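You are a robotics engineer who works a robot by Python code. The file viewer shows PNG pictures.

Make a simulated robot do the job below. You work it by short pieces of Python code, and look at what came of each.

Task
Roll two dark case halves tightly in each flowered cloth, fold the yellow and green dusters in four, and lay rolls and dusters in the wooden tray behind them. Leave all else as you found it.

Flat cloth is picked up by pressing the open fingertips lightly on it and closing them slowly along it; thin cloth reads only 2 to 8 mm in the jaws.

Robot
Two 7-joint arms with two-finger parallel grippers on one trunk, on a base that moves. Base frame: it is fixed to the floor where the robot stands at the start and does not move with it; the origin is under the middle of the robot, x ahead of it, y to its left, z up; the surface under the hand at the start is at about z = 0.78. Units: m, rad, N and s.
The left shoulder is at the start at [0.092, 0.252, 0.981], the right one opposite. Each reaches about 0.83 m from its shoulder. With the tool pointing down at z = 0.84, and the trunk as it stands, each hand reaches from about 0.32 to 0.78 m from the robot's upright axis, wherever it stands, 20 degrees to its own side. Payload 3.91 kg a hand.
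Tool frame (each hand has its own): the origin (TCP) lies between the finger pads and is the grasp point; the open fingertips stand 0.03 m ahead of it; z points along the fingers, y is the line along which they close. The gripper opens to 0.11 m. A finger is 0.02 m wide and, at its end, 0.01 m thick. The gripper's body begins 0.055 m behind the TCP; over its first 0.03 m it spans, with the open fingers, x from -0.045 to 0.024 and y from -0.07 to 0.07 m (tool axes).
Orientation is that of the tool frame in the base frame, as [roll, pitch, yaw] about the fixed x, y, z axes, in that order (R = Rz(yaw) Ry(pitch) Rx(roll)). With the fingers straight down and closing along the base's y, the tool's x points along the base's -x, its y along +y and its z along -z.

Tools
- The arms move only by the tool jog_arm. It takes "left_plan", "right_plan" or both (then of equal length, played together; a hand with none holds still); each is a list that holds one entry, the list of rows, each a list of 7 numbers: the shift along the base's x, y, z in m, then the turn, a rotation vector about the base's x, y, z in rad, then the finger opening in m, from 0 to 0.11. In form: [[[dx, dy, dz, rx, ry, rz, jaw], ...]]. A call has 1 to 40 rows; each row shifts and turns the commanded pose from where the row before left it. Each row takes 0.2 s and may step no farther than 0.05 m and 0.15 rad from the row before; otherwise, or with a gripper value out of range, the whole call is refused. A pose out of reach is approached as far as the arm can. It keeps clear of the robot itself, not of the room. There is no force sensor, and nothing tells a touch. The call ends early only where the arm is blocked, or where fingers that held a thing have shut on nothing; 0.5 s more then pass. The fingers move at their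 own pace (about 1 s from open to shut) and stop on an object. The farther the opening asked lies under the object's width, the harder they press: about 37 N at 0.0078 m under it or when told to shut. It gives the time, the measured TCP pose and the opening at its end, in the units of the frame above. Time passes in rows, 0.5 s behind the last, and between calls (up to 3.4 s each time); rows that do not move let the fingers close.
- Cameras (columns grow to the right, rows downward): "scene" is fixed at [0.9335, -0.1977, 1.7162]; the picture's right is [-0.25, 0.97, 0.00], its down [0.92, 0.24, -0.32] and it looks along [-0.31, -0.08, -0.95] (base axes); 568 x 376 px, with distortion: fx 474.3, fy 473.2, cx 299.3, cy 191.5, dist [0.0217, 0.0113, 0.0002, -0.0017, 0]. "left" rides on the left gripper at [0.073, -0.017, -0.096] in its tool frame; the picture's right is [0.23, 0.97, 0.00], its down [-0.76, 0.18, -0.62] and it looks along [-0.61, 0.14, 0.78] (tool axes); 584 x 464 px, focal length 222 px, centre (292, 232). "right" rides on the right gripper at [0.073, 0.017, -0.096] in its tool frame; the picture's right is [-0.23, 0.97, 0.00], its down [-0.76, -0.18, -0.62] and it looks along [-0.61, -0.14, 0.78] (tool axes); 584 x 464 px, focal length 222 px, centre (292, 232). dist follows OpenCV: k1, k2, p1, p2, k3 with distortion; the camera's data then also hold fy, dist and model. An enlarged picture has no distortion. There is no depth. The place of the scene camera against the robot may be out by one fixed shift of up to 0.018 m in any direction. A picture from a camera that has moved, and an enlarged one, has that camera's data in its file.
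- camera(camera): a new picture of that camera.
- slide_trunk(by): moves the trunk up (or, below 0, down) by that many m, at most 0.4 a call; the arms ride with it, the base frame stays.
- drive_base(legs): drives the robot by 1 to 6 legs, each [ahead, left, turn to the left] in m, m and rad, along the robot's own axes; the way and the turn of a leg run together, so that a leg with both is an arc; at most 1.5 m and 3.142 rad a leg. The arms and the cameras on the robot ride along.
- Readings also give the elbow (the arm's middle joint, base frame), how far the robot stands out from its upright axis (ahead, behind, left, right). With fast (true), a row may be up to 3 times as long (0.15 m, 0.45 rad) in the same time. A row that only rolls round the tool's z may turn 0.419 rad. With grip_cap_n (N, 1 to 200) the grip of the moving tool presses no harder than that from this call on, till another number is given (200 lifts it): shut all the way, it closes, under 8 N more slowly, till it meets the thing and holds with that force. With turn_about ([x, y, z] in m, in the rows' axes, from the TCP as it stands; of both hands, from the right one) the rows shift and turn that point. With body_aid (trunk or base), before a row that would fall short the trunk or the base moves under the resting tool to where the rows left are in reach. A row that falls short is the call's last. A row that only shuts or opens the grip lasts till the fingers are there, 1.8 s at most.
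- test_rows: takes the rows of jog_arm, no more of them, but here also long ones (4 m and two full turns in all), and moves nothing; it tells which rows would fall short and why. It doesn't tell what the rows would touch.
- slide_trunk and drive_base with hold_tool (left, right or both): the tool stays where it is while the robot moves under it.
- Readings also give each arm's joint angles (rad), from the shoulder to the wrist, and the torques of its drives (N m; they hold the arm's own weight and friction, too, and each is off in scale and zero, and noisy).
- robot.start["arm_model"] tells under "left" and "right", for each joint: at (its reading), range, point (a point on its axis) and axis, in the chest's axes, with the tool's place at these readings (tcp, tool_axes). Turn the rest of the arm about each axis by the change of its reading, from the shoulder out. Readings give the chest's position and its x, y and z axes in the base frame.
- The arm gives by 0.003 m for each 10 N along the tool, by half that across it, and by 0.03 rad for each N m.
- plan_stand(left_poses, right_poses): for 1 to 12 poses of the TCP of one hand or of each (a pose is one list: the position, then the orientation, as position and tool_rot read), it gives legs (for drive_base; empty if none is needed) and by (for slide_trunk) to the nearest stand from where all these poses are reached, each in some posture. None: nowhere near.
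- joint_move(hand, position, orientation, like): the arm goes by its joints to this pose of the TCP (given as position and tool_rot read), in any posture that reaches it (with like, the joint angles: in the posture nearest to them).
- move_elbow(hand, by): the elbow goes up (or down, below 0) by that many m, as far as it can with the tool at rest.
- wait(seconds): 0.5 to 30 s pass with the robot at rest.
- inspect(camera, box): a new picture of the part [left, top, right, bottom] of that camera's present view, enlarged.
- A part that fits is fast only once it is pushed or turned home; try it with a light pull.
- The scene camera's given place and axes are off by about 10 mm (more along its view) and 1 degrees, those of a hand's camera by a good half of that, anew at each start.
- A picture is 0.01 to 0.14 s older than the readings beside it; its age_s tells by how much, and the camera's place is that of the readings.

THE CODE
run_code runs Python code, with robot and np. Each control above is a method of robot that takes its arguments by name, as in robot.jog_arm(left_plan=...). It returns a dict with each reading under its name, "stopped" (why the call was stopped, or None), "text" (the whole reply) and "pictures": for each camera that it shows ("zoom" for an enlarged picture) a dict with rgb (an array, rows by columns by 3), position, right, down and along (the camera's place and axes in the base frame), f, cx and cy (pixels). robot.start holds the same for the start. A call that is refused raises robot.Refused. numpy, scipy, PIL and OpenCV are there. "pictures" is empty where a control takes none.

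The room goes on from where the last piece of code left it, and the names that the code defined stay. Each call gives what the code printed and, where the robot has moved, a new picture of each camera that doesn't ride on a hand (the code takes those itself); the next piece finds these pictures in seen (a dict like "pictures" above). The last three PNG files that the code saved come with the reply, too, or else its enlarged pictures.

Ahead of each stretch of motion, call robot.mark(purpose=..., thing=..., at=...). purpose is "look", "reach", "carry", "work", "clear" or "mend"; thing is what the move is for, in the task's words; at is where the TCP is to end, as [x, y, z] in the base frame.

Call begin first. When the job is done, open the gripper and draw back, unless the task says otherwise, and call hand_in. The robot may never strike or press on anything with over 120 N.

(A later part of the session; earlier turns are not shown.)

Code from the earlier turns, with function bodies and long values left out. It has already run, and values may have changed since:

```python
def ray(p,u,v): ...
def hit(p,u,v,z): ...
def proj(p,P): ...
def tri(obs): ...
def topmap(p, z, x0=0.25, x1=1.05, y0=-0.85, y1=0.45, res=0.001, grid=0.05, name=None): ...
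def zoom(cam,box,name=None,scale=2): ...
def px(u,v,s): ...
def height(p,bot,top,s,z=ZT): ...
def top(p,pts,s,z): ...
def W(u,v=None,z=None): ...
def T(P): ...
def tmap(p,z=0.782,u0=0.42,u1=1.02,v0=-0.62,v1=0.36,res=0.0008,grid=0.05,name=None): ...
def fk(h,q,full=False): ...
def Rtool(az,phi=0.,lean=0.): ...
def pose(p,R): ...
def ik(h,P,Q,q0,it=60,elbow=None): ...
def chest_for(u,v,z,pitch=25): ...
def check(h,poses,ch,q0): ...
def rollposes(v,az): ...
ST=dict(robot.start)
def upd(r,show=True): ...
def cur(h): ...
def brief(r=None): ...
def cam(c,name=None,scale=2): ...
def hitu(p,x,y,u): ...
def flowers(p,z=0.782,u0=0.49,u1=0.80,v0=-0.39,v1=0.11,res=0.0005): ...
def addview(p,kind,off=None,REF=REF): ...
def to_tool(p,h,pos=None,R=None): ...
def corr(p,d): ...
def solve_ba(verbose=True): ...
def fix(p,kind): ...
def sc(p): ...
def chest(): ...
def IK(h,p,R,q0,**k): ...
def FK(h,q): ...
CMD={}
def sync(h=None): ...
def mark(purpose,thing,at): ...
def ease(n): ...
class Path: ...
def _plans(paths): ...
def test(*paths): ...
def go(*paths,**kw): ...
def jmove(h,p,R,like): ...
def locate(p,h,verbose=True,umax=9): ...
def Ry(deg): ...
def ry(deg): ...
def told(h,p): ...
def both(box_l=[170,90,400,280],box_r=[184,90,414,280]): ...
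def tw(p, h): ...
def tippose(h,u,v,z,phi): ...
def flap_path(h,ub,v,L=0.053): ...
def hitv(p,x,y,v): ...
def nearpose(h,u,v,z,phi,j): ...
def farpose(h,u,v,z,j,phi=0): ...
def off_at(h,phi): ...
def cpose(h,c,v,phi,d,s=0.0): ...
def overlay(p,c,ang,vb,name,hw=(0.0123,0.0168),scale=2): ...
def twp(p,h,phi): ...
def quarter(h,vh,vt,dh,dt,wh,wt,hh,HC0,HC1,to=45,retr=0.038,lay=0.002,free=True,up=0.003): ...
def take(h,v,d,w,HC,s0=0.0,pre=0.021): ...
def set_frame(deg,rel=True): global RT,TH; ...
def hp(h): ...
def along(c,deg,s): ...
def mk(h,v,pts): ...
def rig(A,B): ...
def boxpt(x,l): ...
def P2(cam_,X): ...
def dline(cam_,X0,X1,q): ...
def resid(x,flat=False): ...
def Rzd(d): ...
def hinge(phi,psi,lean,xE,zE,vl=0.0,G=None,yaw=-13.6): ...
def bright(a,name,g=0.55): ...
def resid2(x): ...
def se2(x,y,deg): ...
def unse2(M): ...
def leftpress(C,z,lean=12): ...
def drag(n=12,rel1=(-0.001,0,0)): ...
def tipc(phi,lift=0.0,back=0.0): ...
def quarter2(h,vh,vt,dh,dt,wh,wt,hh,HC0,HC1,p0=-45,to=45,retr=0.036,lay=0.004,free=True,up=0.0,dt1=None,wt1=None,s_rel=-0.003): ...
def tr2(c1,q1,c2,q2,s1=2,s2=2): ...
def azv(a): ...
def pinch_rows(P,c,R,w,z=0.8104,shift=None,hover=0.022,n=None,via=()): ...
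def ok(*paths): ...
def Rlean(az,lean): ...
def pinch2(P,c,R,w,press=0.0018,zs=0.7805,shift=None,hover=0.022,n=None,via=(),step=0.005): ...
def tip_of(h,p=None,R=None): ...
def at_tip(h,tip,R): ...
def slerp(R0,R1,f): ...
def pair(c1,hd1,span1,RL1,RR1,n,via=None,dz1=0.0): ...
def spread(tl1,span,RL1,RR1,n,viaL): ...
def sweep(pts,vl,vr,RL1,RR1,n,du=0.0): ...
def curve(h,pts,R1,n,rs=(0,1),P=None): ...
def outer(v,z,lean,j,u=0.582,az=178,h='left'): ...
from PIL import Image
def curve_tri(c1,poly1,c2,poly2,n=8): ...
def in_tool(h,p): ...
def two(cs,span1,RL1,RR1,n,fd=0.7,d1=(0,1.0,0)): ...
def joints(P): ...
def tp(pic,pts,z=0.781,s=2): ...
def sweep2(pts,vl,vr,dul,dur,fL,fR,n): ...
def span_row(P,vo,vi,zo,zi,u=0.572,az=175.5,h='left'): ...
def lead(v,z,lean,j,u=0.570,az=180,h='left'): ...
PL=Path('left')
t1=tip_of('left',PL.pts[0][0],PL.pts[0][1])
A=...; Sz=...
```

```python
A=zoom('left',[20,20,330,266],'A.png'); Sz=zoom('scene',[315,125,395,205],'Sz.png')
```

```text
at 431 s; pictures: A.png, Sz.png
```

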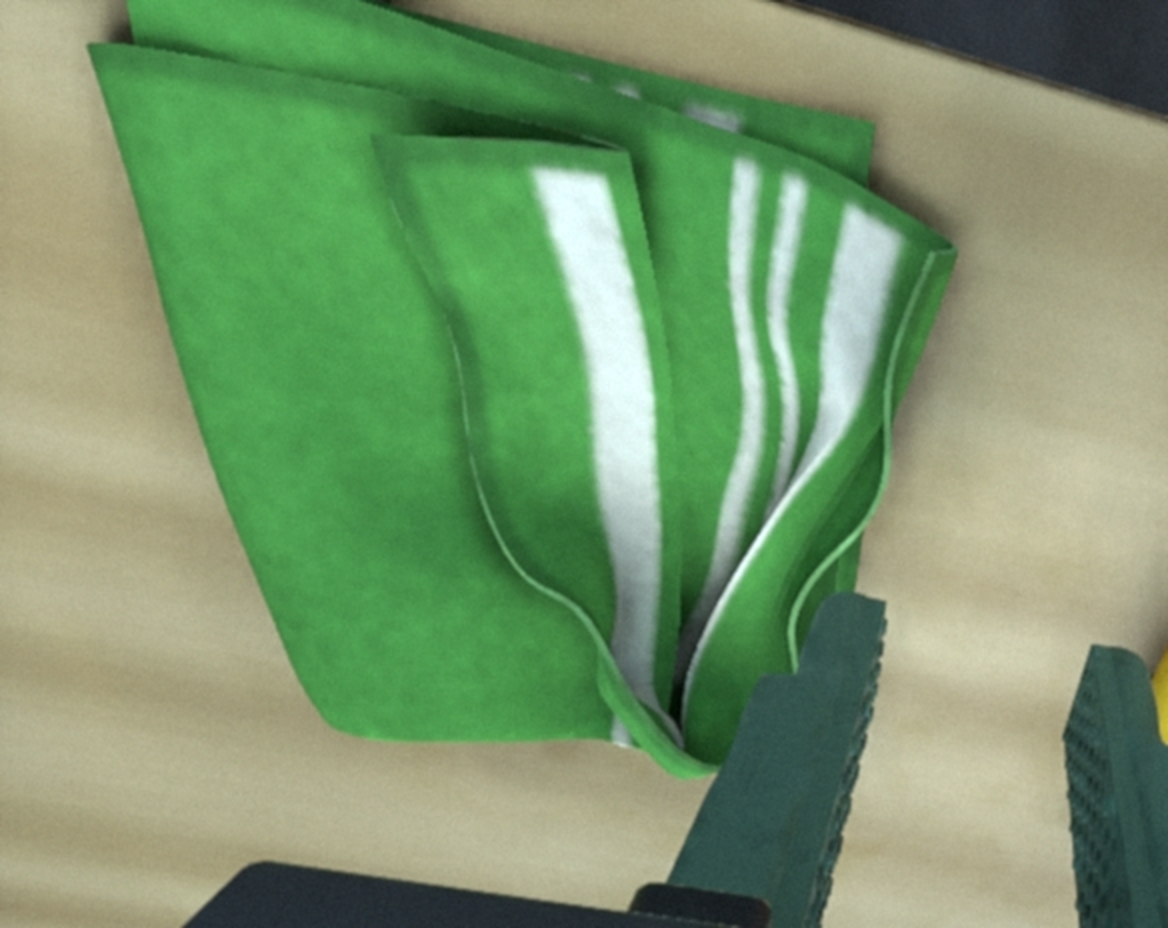

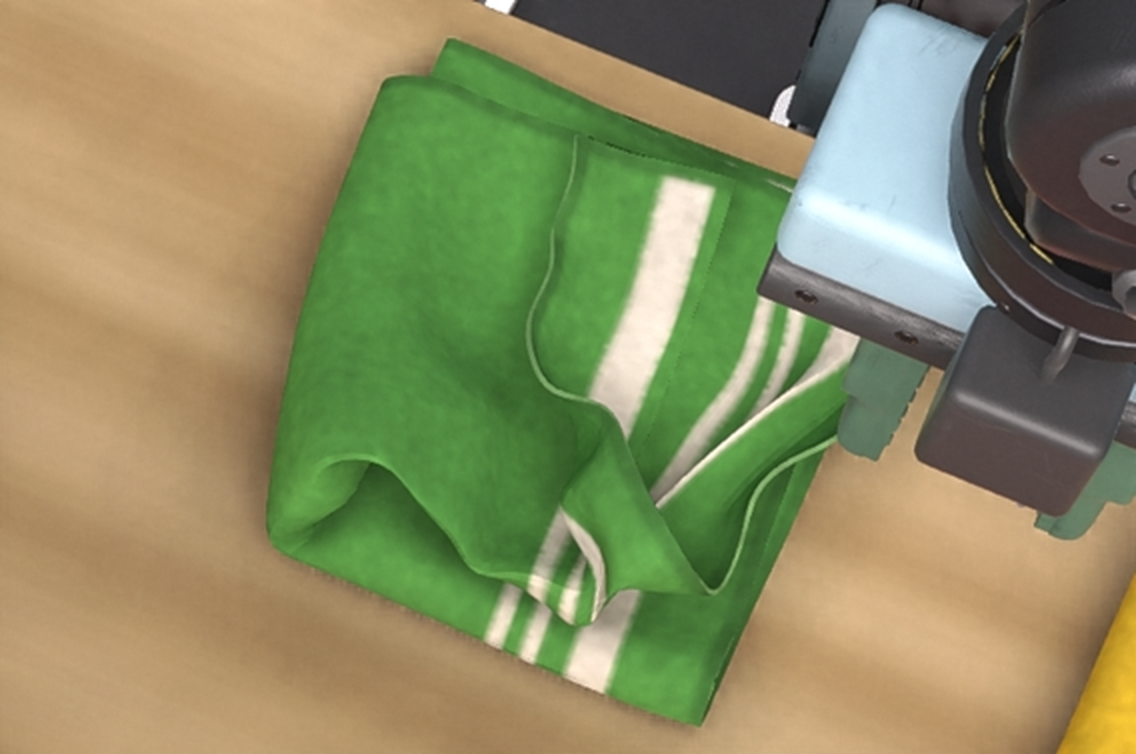

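```python
print('flap corner',tr2(A,(372,133),Sz,(577,135)),'hinge near',tr2(A,(629,150),Sz,(735,180)),'fold near',tr2(A,(89,44),Sz,(387,78)))
print('stripe end',tr2(A,(530,168),Sz,(664,177)),tr2(A,(606,175),Sz,(714,186)))
for r in curve_tri(Sz,[(570,185),(552,240),(545,285),(530,335),(545,385),(595,403),(625,440)],A,[(372,133),(395,210),(450,320),(465,410),(480,490),(520,572),(570,602),(600,645),(640,720)]): print('edge',r)
for r in curve_tri(Sz,[(712,262),(680,335),(648,430)],A,[(629,150),(650,250),(672,400),(682,550),(680,650)]): print('hinge',r)
for r in curve_tri(Sz,[(800,458),(760,485),(745,530)],A,[(950,250),(905,315),(885,400),(880,490),(855,540),(805,590),(792,630),(796,670)]): print('inner edge',r)
print(tip_of('left'))
```

```text
flap corner (array([ 0.5204, -0.103 ,  0.8123]), [0.0008, 0.0008]) hinge near (array([ 0.5149, -0.0682,  0.8112]), [0.0021, 0.0021]) fold near (array([ 0.5199, -0.1477,  0.7999]), [0.0004, 0.0004])
stripe end (array([ 0.5202, -0.0826,  0.8101]), [0.0018, 0.0018]) (array([ 0.5184, -0.0717,  0.8113]), [0.0019, 0.0019])
edge (array([ 0.5337, -0.0992,  0.8143]), [0.0001, 0.0001])
edge (array([ 0.5463, -0.098 ,  0.8113]), [0.0001, 0.0001])
edge (array([ 0.5593, -0.095 ,  0.8166]), [0.0, 0.0])
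edge (array([ 0.5713, -0.0936,  0.816 ]), [0.0, 0.0])
edge (array([ 0.5812, -0.0862,  0.8169]), [0.0001, 0.0001])
edge (array([ 0.5844, -0.0742,  0.8259]), [0.0, 0.0])
edge (array([ 0.593 , -0.0649,  0.8341]), [0.0, 0.0])
hinge (array([ 0.5397, -0.0636,  0.8177]), [0.0, 0.0])
hinge (array([ 0.5571, -0.0638,  0.8141]), [0.0, 0.0])
hinge (array([ 0.5835, -0.0617,  0.8209]), [0.0, 0.0])
inner edge (array([ 0.5265, -0.0294,  0.7037]), [0.001, 0.001])
inner edge (array([ 0.5346, -0.0348,  0.6975]), [0.0, 0.0])
inner edge (array([ 0.533 , -0.0337,  0.6623]), [0.0, 0.0])
[0.57  0.001 0.832]
at 431 s; pictures: none, as the robot has not moved
```

```python
PL=Path('left')
rows=[(-0.036,0.840,-4,0.044),(-0.066,0.843,-9,0.056),(-0.095,0.836,-13,0.066),(-0.111,0.820,-14,0.070),(-0.114,0.803,-14,0.070),(-0.113,0.7925,-14,0.070),(-0.108,0.7895,-14,0.070),(-0.098,0.789,-14,0.070),(-0.084,0.789,-14,0.070),(-0.068,0.789,-14,0.070),(-0.052,0.789,-14,0.070),(-0.038,0.789,-15,0.070),(-0.028,0.790,-16,0.070),(-0.022,0.798,-15,0.068),(-0.020,0.814,-10,0.060),(-0.020,0.834,-4,0.05)]
for v,z,lean,j in rows: PL.add(*outer(v,z,lean,j,0.556,180))
if ok(PL):
    mark('mend','green duster',PL.p); go(PL)
    A=zoom('left',[20,20,330,266],'A.png'); Sz=zoom('scene',[315,125,395,205],'Sz.png')
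```

```text
t 434.1 stopped None
  left [0.5583 0.0008 0.8669] z [ 0.    0.07 -1.  ] x [-1.    0.01 -0.  ] jaw 0.051 q [ 1.62  0.65 -1.61  2.1   1.21 -1.57  1.46]
  right [ 0.5352 -0.4655  0.9888] z [-0.  0. -1.] x [ 0.97  0.26 -0.  ] jaw 0.0456 q [ 1.99  1.31 -1.62  2.3   1.57 -1.56 -2.42]
at 434 s; pictures: scene, A.png, Sz.png
```

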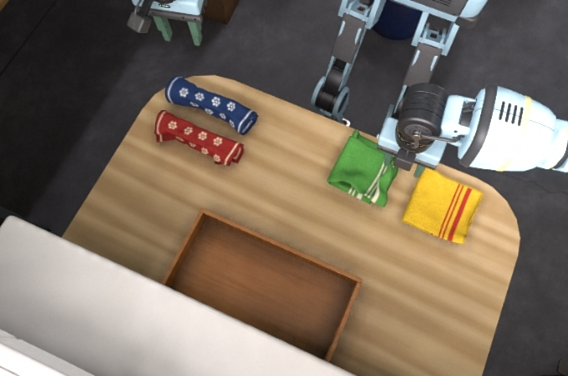

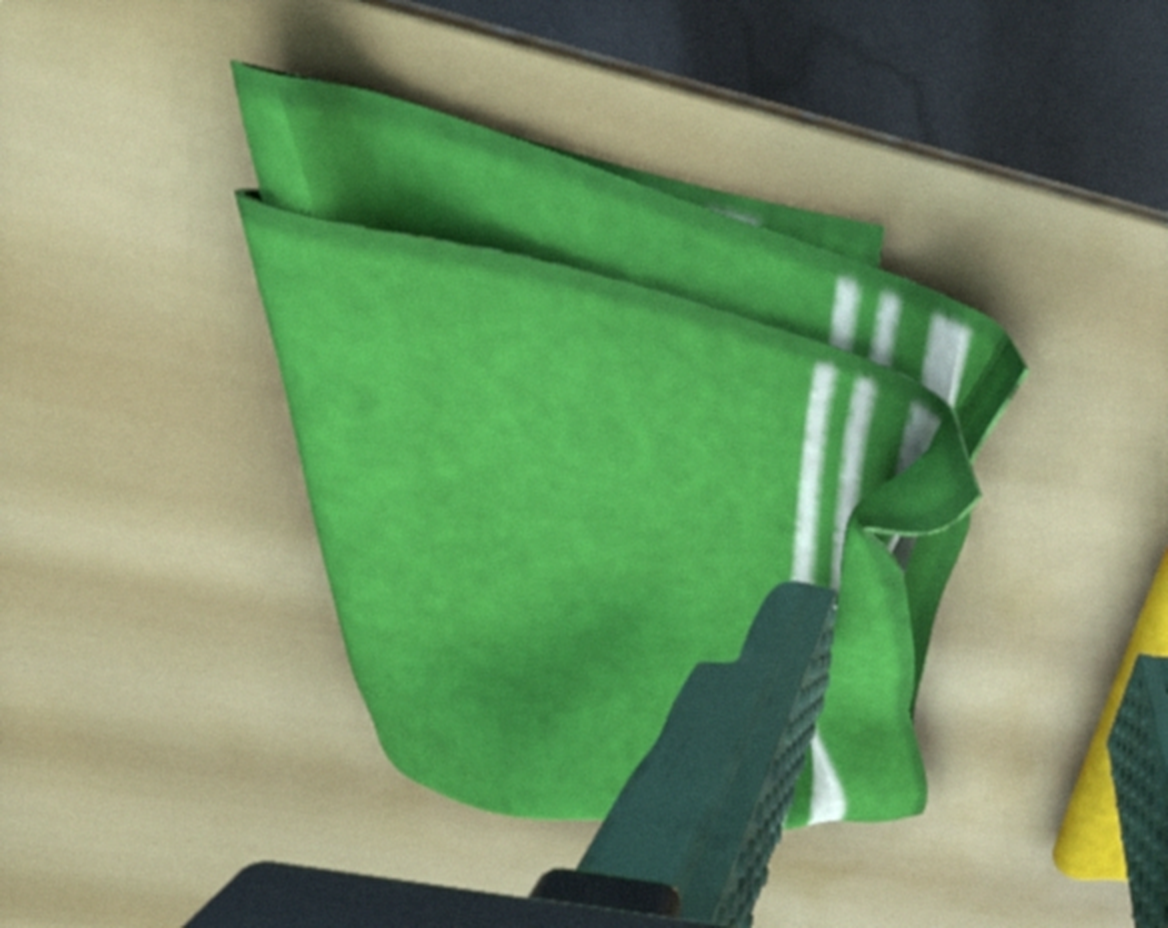

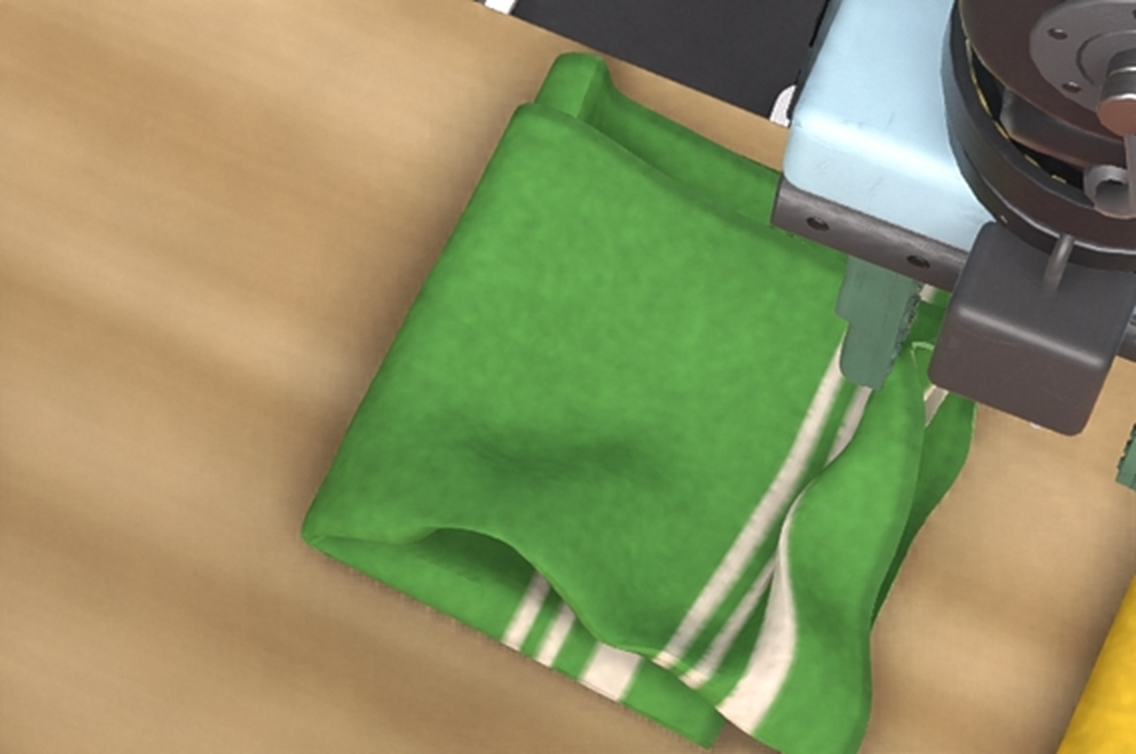

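```python
print(ST['stands out'],ST['robot x, y, heading'],ST['chest position'],ST['trunk travel left (down, up)'])
print(ST['text'][-900:])
def reach(h,tip,R,q0=None):
    p,R=at_tip(h,tip,R); q=np.array(ST[h+'_joint angles']) if q0 is None else q0
    p0,R0=CMD[h][0],CMD[h][1]
    for s in np.linspace(0.1,1,10):
        r=IK(h,p0+(p-p0)*s,slerp(R0,R,s),q); q=r[0]
    return np.round(q,2),r[1],r[2]
for du in (0,-0.06):
  for ph in (-10,-16,-22):
    print(du,ph,'R',reach('right',(0.874+du,-0.17,0.93),Rtool(0,ph))[1:],reach('right',(0.874+du,-0.275,0.795),Rtool(0,ph))[1:],'L',reach('left',(0.874+du,-0.02,0.93),Rtool(180,ph))[1:],reach('left',(0.874+du,-0.115,0.795),Rtool(180,ph))[1:])
S=cam('scene'); Image.fromarray(S['rgb']).resize((1136,752),Image.LANCZOS).save('/tmp/S.png')
```

```text
[0.46, 0.28, 0.49, 0.63] [0.1516, -0.1671, -0.175] [0.1842, -0.1726, 1.1887] [-0.44, 0.074]
time: 434.1
left_position: [0.5504, -0.0933, 0.8669]
left_tool_rot: [3.069, 0.003, 2.967]
left_gripper_width: 0.051
left_joint angles: [1.623, 0.648, -1.606, 2.096, 1.211, -1.574, 1.464]
left_joint torques: [13.76, 0.33, 8.94, 3.08, 0.06, -0.26, 0.13]
left_elbow: [0.54, 0.2, 1.0878]
right_position: [0.4491, -0.549, 0.9888]
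right_tool_rot: [-3.14, 0.003, 0.094]
right_gripper_width: 0.0456
right_joint angles: [1.993, 1.311, -1.621, 2.302, 1.571, -1.555, -2.417]
right_joint torques: [10.13, -1.1, 8.41, 0.39, 0.09, -0.02, 0.04]
right_elbow: [0.218, -0.753, 1.1842]
left joints allow a turn about the tool's z of: [4.538, -1.571]
trunk travel left (down, up): [-0.44, 0.074]
robot x, y, heading: [0.1516, -0.1671, -0.175]
stands out: [0.46, 0.28, 0.49, 0.63]
chest position: [0.1842, -0.1726, 1.1887]
chest axes: [[0.913, -0.16, -0.3753], [0.1725, 0.985, -0.0002], [0.3697, -0.0646, 0.9269]]
0 -10 R (0.0035, 0.15) (0.0, 0.28) L (0.0, 0.51) (0.0382, 0.21)
0 -16 R (0.0, 0.34) (0.0, 0.51) L (0.0, 0.61) (0.0137, 0.04)
0 -22 R (0.0, 0.43) (0.0, 0.63) L (0.0, 0.68) (0.0, 0.27)
-0.06 -10 R (0.0, 0.49) (0.0, 0.68) L (0.0, 0.57) (0.0, 0.38)
-0.06 -16 R (0.0, 0.54) (0.0, 0.75) L (0.0, 0.61) (0.0, 0.45)
-0.06 -22 R (0.0, 0.59) (0.0, 0.8) L (0.0, 0.64) (0.0, 0.5)
at 434 s; pictures: S.png
```

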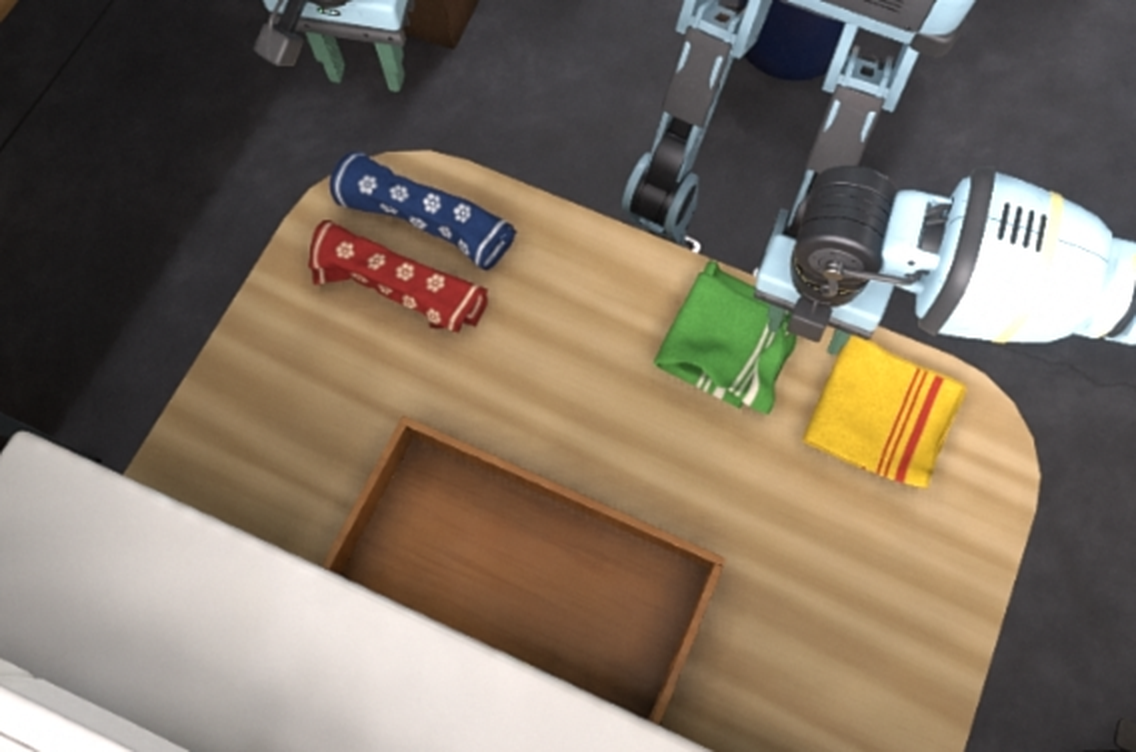

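```python
print('finger',tp(A,[(838,592)],0.834))
print('A inner edge',tp(A,[(1027,370),(975,455),(968,525),(940,600),(925,660),(915,715)],0.783))
print('A outer edge',tp(A,[(905,572),(912,660),(915,720),(927,800)],0.790))
print('A base topL',tp(A,[(882,225)],0.782),'base wide stripe',tp(A,[(735,213)],0.783),'layer2 wide',tp(A,[(950,322)],0.786),'layer2 thin',tp(A,[(846,282)],0.787),'layer1 thin',tp(A,[(825,368),(802,578)],0.789))
print('A fold',tp(A,[(233,61),(236,192),(310,490),(385,755)],0.795))
print('Sz inner edge',tp(Sz,[(975,402),(965,462),(915,540),(875,620)],0.783))
print('Sz outer edge',tp(Sz,[(922,420),(905,520),(872,640),(862,750)],0.79))
print('Sz base far corner, thin stripe',tp(Sz,[(708,748),(512,640)],0.784),'upper thin',tp(Sz,[(665,660),(760,520),(835,365)],0.79))
print('Sz fold',tp(Sz,[(303,535),(400,330),(517,110),(560,55)],0.79))
```

```text
finger [[ 0.5488 -0.0294  0.834 ]]
A inner edge [[ 0.5208 -0.0007  0.783 ]
 [ 0.5386 -0.0076  0.783 ]
 [ 0.5533 -0.0064  0.783 ]
 [ 0.5719 -0.0095  0.783 ]
 [ 0.5881 -0.0105  0.783 ]
 [ 0.6043 -0.0106  0.783 ]]
A outer edge [[ 0.5635 -0.0184  0.79  ]
 [ 0.5846 -0.0139  0.79  ]
 [ 0.601  -0.0108  0.79  ]
 [ 0.6256 -0.0041  0.79  ]]
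A base topL [[ 0.5037 -0.0308  0.782 ]] base wide stripe [[ 0.5074 -0.0555  0.783 ]] layer2 wide [[ 0.5153 -0.0168  0.786 ]] layer2 thin [[ 0.5129 -0.0358  0.787 ]] layer1 thin [[ 0.5271 -0.0381  0.789 ]
 [ 0.5695 -0.0398  0.789 ]]
A fold [[ 0.5031 -0.1218  0.795 ]
 [ 0.5196 -0.1265  0.795 ]
 [ 0.5663 -0.1288  0.795 ]
 [ 0.6289 -0.13    0.795 ]]
Sz inner edge [[ 0.5313  0.0019  0.783 ]
 [ 0.5458  0.0049  0.783 ]
 [ 0.5678  0.0012  0.783 ]
 [ 0.5891 -0.0002  0.783 ]]
Sz outer edge [[ 0.5434 -0.0077  0.79  ]
 [ 0.5672 -0.0027  0.79  ]
 [ 0.5964  0.0006  0.79  ]
 [ 0.621   0.0076  0.79  ]]
Sz base far corner, thin stripe [[ 0.6322 -0.023   0.784 ]
 [ 0.6267 -0.0716  0.784 ]] upper thin [[ 0.6194 -0.0391  0.79  ]
 [ 0.5804 -0.032   0.79  ]
 [ 0.539  -0.0301  0.79  ]]
Sz fold [[ 0.6251 -0.1229  0.79  ]
 [ 0.5712 -0.1223  0.79  ]
 [ 0.5101 -0.1189  0.79  ]
 [ 0.4932 -0.1151  0.79  ]]
at 434 s; pictures: none, as the robot has not moved
```

```python
print('strip',tp(Sz,[(700,135),(690,190),(640,108),(630,152)],0.787))
RD=Rtool(90,-1.8)
PL=Path('left'); PL.to(*at_tip('left',(0.554,-0.073,0.815),RD),j=0.0755,n=13,via=[told('left',(0.555,-0.03,0.885))])
for v,z in ((-0.074,0.801),(-0.075,0.791),(-0.075,0.7858),(-0.078,0.7853),(-0.084,0.7853),(-0.090,0.7853)): PL.add(*at_tip('left',(0.554,v,z),RD))
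print([np.round(tip_of('left',p[0],p[1]),3) for p in PL.pts[::2]])
if ok(PL):
    mark('mend','green duster',PL.p); go(PL)
    A=zoom('left',[120,40,460,310],'A.png'); Sz=zoom('scene',[315,130,405,210],'Sz.png')
```

```text
strip [[ 0.4973 -0.0786  0.787 ]
 [ 0.511  -0.0756  0.787 ]
 [ 0.4966 -0.0936  0.787 ]
 [ 0.5078 -0.0916  0.787 ]]
[array([0.556, 0.002, 0.838]), array([ 0.556, -0.009,  0.841]), array([ 0.556, -0.024,  0.842]), array([ 0.555, -0.041,  0.837]), array([ 0.555, -0.055,  0.829]), array([ 0.554, -0.066,  0.821]), array([ 0.554, -0.073,  0.815]), array([ 0.554, -0.075,  0.791]), array([ 0.554, -0.078,  0.785]), array([ 0.554, -0.09 ,  0.785])]
step too long left 0.01403566884761799 0.15389835217217762
at 434 s; pictures: none, as the robot has not moved
```

```python
uc=0.553
PL=Path('left'); PL.to(*at_tip('left',(uc,-0.073,0.815),RD),j=0.0755,n=14,via=[told('left',(0.555,-0.03,0.89))])
for v,z in ((-0.074,0.801),(-0.075,0.791),(-0.075,0.7858),(-0.078,0.7853),(-0.084,0.7853),(-0.090,0.7853)): PL.add(*at_tip('left',(uc,v,z),RD))
if ok(PL):
    mark('mend','green duster',PL.p); go(PL)
    A=zoom('left',[120,40,460,310],'A.png'); Sz=zoom('scene',[315,130,405,210],'Sz.png'); print(CMD['left'][0])
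```

```text
t 438.5 stopped None
  left [ 0.5546 -0.0917  0.8165] z [ 0.03  0.   -1.  ] x [0.01 1.   0.  ] jaw 0.0741 q [ 1.66  0.38 -1.79  1.92  1.16 -1.37  0.05]
  right [ 0.5352 -0.4657  0.9886] z [-0.  0. -1.] x [ 0.97  0.26 -0.  ] jaw 0.0456 q [ 2.    1.31 -1.62  2.3   1.57 -1.56 -2.42]
[ 0.5543 -0.0911  0.8159]
at 439 s; pictures: scene, A.png, Sz.png
```

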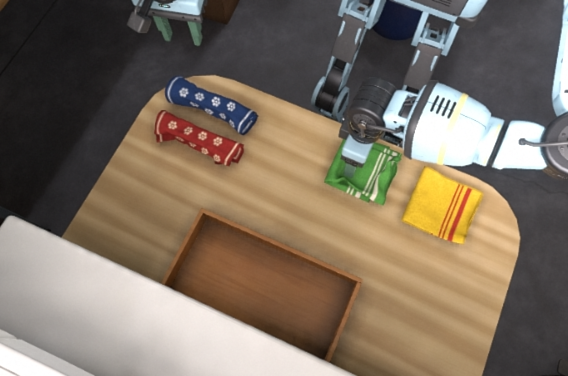

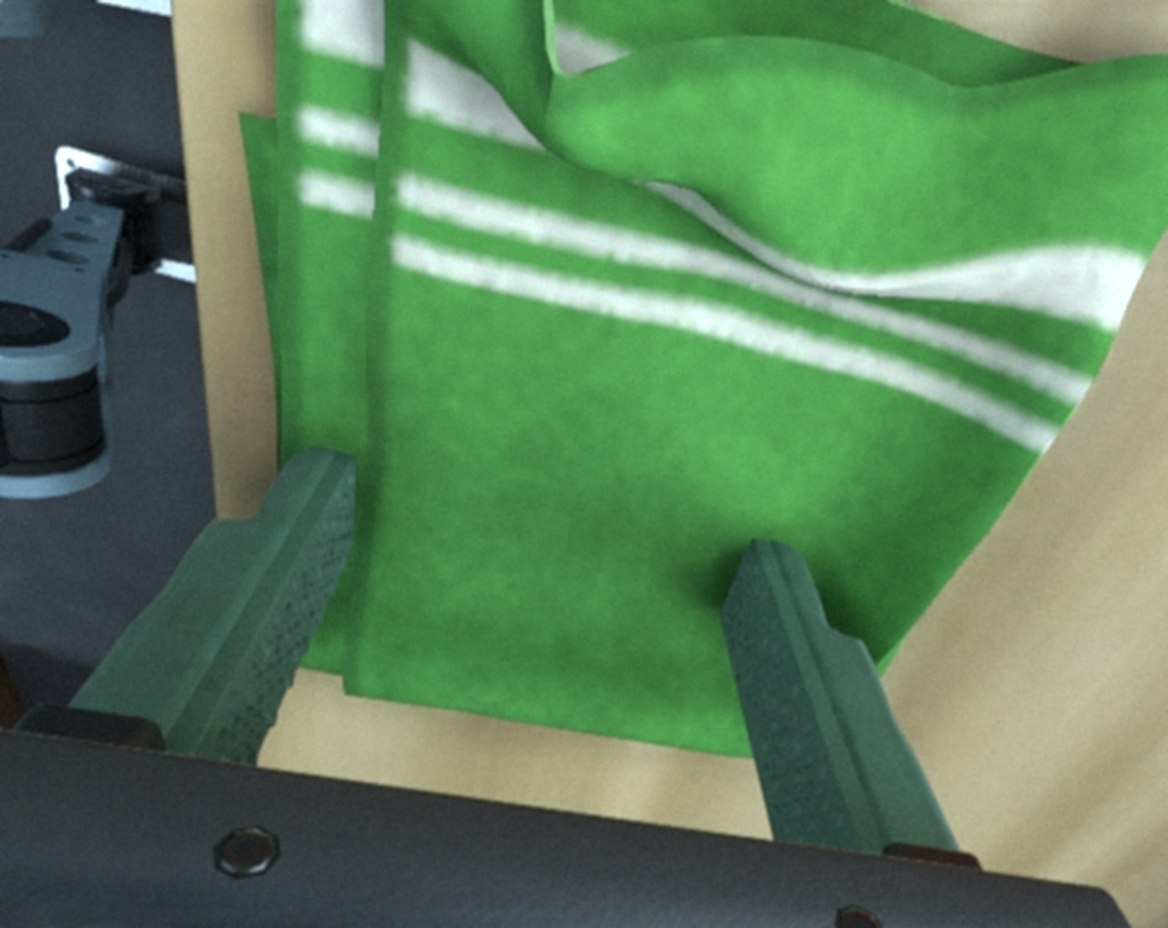

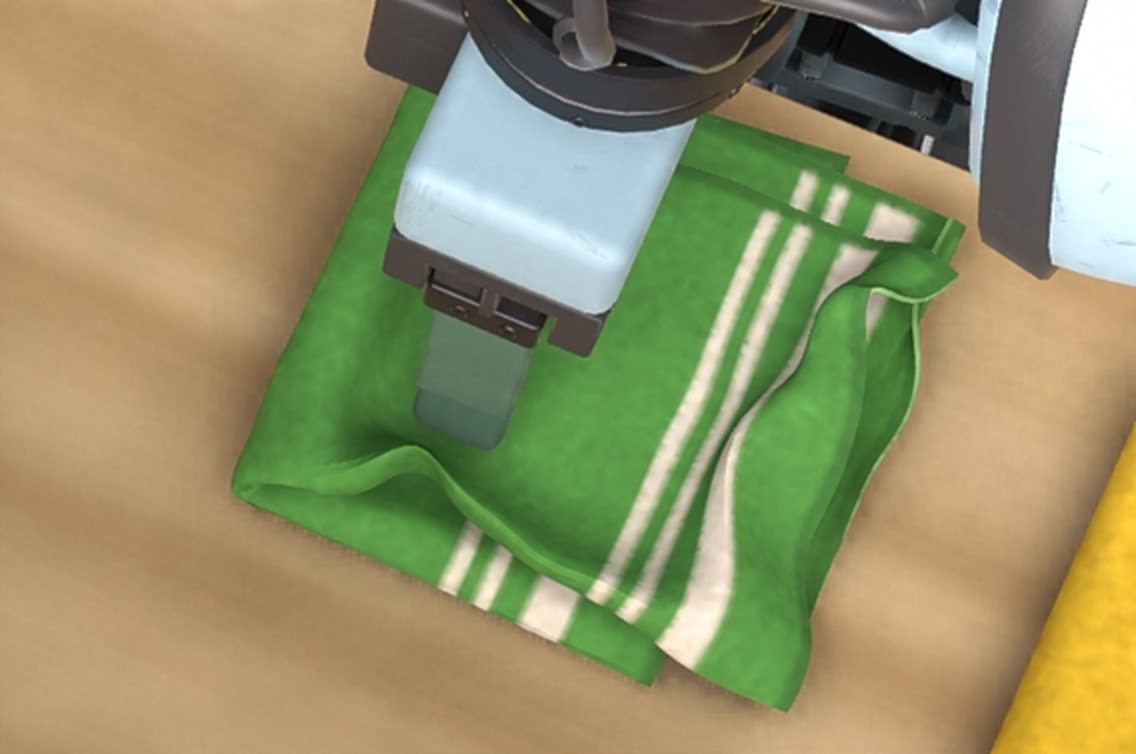

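```python
print('base far corner, thin stripe, topL',tp(Sz,[(653,687),(449,590),(850,156)],0.784))
print('upper thin far, mid, near1, near2',tp(Sz,[(595,598),(680,430),(770,213),(808,173)],0.79))
print('fold',tp(Sz,[(232,487),(320,280),(405,90)],0.79))
print('A: topL',tp(A,[(240,113)],0.782),'thin2',tp(A,[(300,188)],0.785),'thin1',tp(A,[(393,250),(700,315)],0.788),'finger',tp(A,[(356,458)],0.7859))
```

```text
base far corner, thin stripe, topL [[ 0.63   -0.0259  0.784 ]
 [ 0.6276 -0.0751  0.784 ]
 [ 0.4934 -0.0315  0.784 ]]
upper thin far, mid, near1, near2 [[ 0.6183 -0.045   0.79  ]
 [ 0.574  -0.0424  0.79  ]
 [ 0.5169 -0.043   0.79  ]
 [ 0.5042 -0.0387  0.79  ]]
fold [[ 0.6271 -0.1277  0.79  ]
 [ 0.5737 -0.1292  0.79  ]
 [ 0.5226 -0.1298  0.79  ]]
A: topL [[ 0.4936 -0.0355  0.782 ]] thin2 [[ 0.5023 -0.0423  0.785 ]] thin1 [[ 0.516  -0.0467  0.788 ]
 [ 0.5624 -0.0456  0.788 ]] finger [[ 0.5116 -0.0812  0.7859]]
at 439 s; pictures: none, as the robot has not moved
```

```python
PL=Path('left')
for v in (-0.094,-0.100,-0.106,-0.112,-0.116): PL.add(*at_tip('left',(uc,v,0.7860),RD))
if ok(PL):
    mark('mend','green duster',PL.p); go(PL)
    A=zoom('left',[120,0,460,270],'A.png'); Sz=zoom('scene',[305,130,395,210],'Sz.png'); print(CMD['left'][0])
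```

```text
t 439.8 stopped None
  left [ 0.5548 -0.1181  0.8167] z [ 0.03  0.   -1.  ] x [0. 1. 0.] jaw 0.0741 q [ 1.66  0.3  -1.79  1.86  1.17 -1.37  0.07]
  right [ 0.5353 -0.4657  0.9887] z [-0.  0. -1.] x [ 0.97  0.26 -0.  ] jaw 0.0456 q [ 1.99  1.31 -1.62  2.3   1.57 -1.56 -2.42]
[ 0.5543 -0.1171  0.8166]
at 440 s; pictures: scene, A.png, Sz.png
```

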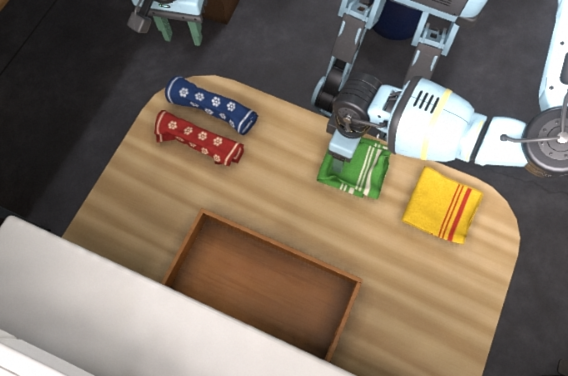

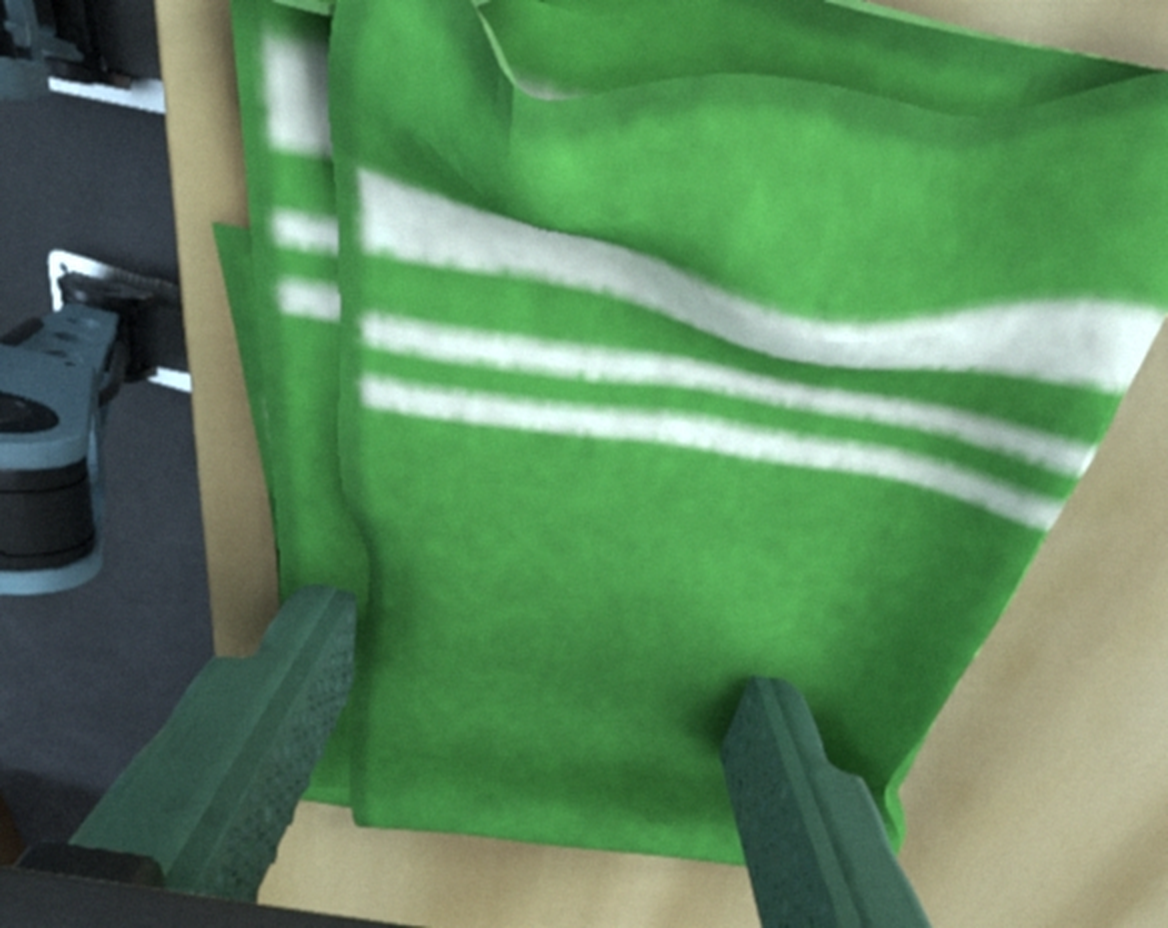

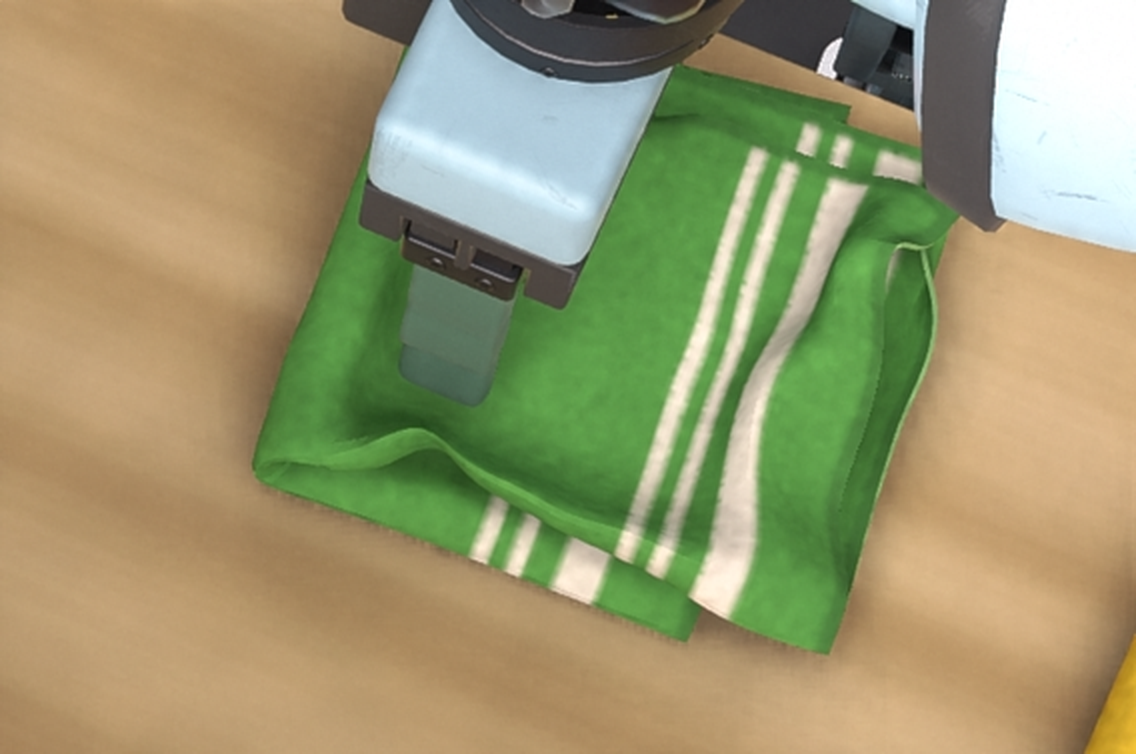

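```python
print('base far corner, thin stripe, topL',tp(Sz,[(687,641),(479,557),(851,106)],0.784))
print('upper thin far, mid, near1, near2',tp(Sz,[(623,557),(690,375),(758,150),(812,127)],0.79))
print('fold',tp(Sz,[(252,468),(325,250),(403,50)],0.79))
A=cam('left'); Image.fromarray(A['rgb']).resize((1168,928),Image.LANCZOS).save('/tmp/A.png'); Sz=zoom('scene',[350,135,405,205],'Sz.png')
B=cam('right'); Image.fromarray(B['rgb']).resize((1168,928),Image.LANCZOS).save('/tmp/B.png')
```

```text
base far corner, thin stripe, topL [[ 0.6255 -0.0417  0.784 ]
 [ 0.6262 -0.0909  0.784 ]
 [ 0.4904 -0.0552  0.784 ]]
upper thin far, mid, near1, near2 [[ 0.6154 -0.0617  0.79  ]
 [ 0.5695 -0.0642  0.79  ]
 [ 0.5123 -0.0704  0.79  ]
 [ 0.5019 -0.0613  0.79  ]]
fold [[ 0.6297 -0.1444  0.79  ]
 [ 0.5751 -0.1503  0.79  ]
 [ 0.5223 -0.1535  0.79  ]]
at 440 s; pictures: A.png, Sz.png, B.png
```

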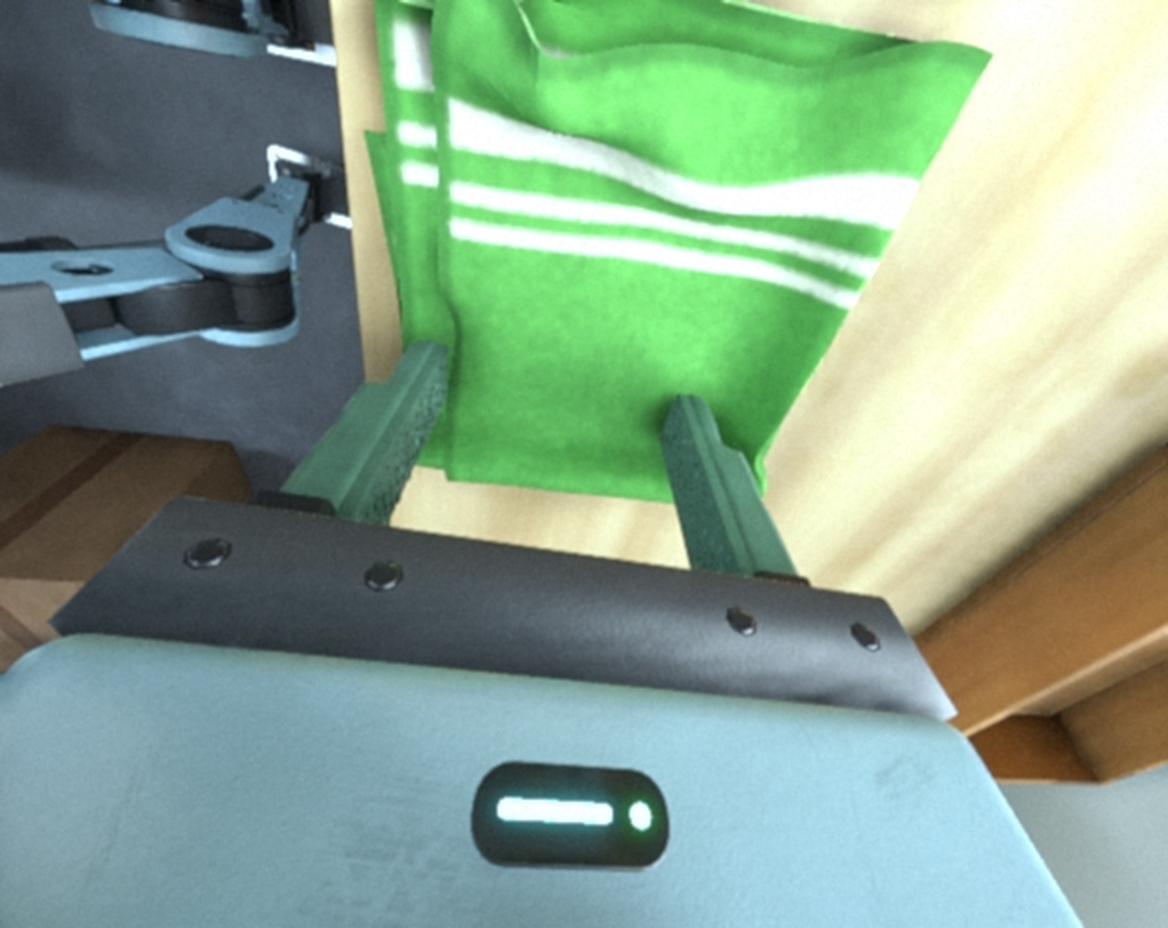

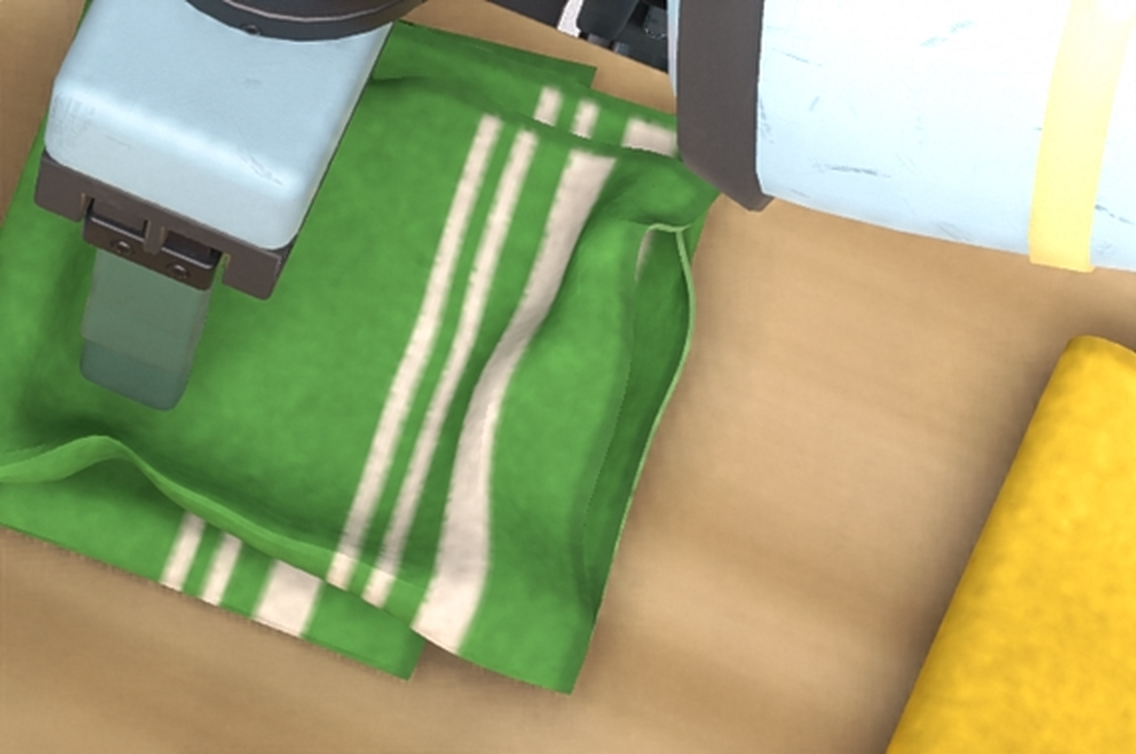

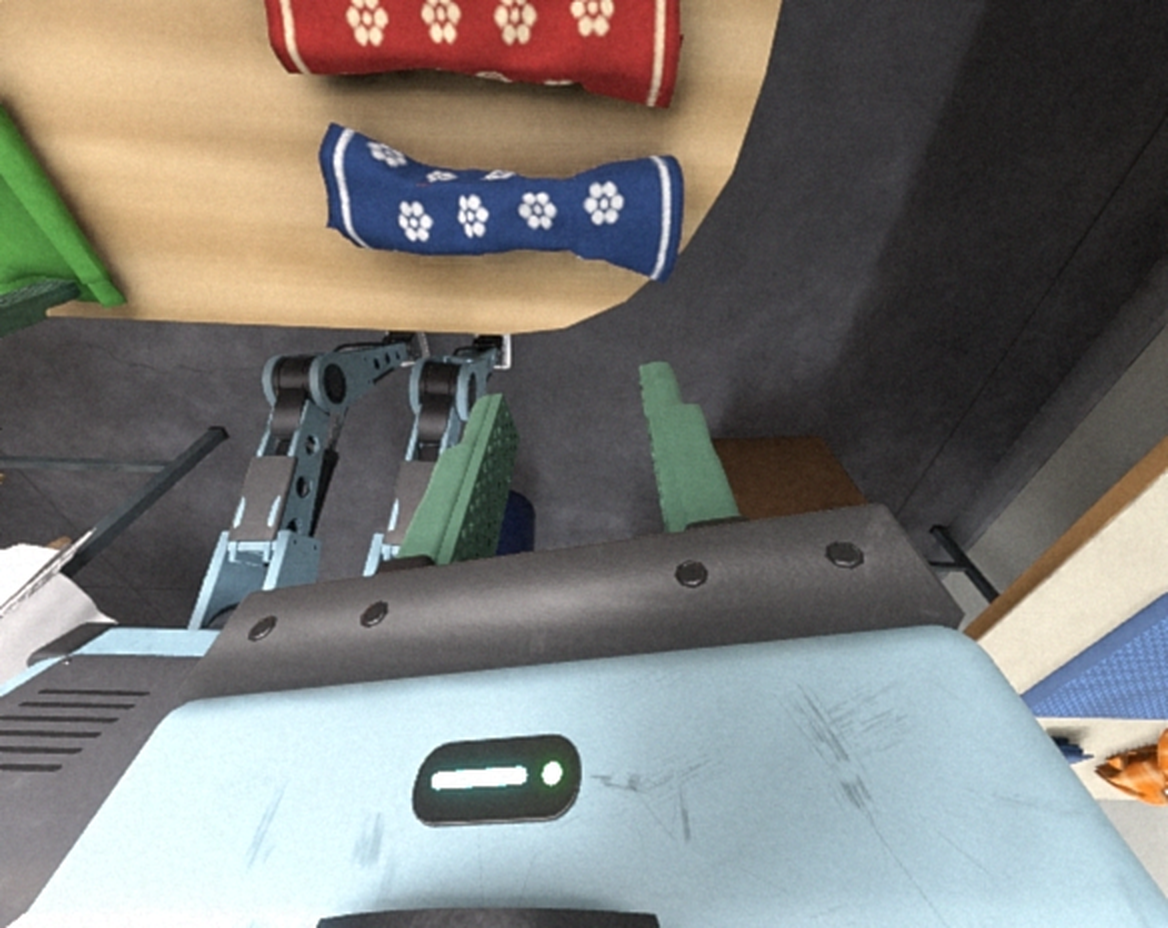

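```python
print('far corner',tr2(A,(991,55),Sz,(572,694)),'thin stripe far',tr2(A,(852,308),Sz,(336,585)),'thin near',tr2(A,(451,228),Sz,(490,117)),'topL',tr2(A,(364,130),Sz,(597,66)))
for r in curve_tri(A,[(740,4),(800,17),(860,32),(900,40)],Sz,[(682,235),(692,300),(688,350),(665,410),(643,470),(620,540),(600,610),(572,694)]): print('layer2 edge',r)
for r in curve_tri(A,[(560,55),(650,44),(720,52),(800,68),(880,52)],Sz,[(655,228),(637,260),(632,340),(612,430),(592,510),(585,580),(590,630)]): print('layer1 edge',r)
```

```text
far corner (array([ 0.6186, -0.0147,  0.7908]), [0.0026, 0.0026]) thin stripe far (array([ 0.6176, -0.0651,  0.7969]), [0.0038, 0.0038]) thin near (array([ 0.5142, -0.0714,  0.7964]), [0.0014, 0.0014]) topL (array([ 0.4979, -0.0562,  0.8017]), [0.0015, 0.0015])
layer2 edge (array([ 0.5776, -0.0123,  0.7379]), [0.0, 0.0])
layer2 edge (array([ 0.5948, -0.0111,  0.7396]), [0.0, 0.0])
layer2 edge (array([ 0.6054, -0.0123,  0.7566]), [0.0011, 0.0011])
layer2 edge (array([ 0.61  , -0.0133,  0.7689]), [0.0017, 0.0017])
layer1 edge (array([ 0.5321, -0.0353,  0.7958]), [0.0024, 0.0024])
layer1 edge (array([ 0.5453, -0.0343,  0.825 ]), [0.0013, 0.0013])
layer1 edge (array([ 0.552 , -0.0346,  0.8404]), [0.0015, 0.0015])
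layer1 edge (array([ 0.5576, -0.0351,  0.8525]), [0.0019, 0.0019])
layer1 edge (array([ 0.5611, -0.0344,  0.8604]), [0.0012, 0.0012])
at 440 s; pictures: none, as the robot has not moved
```

```python
PL=Path('left')
for v,z in ((-0.116,0.7885),(-0.120,0.7895),(-0.126,0.7895),(-0.132,0.7895),(-0.136,0.7895)): PL.add(*at_tip('left',(uc,v,z),RD))
if ok(PL):
    mark('mend','green duster',PL.p); go(PL)
    A=zoom('left',[120,0,500,302],'A.png'); Sz=zoom('scene',[305,130,395,210],'Sz.png'); print(CMD['left'][0])
```

```text
t 441.2 stopped None
  left [ 0.5552 -0.1381  0.8197] z [ 0.03  0.   -1.  ] x [0. 1. 0.] jaw 0.0741 q [ 1.66  0.24 -1.78  1.82  1.18 -1.39  0.08]
  right [ 0.5354 -0.4657  0.9888] z [-0.  0. -1.] x [ 0.97  0.26 -0.  ] jaw 0.0456 q [ 2.    1.31 -1.62  2.3   1.57 -1.56 -2.42]
[ 0.5543 -0.1371  0.8201]
at 441 s; pictures: scene, A.png, Sz.png
```

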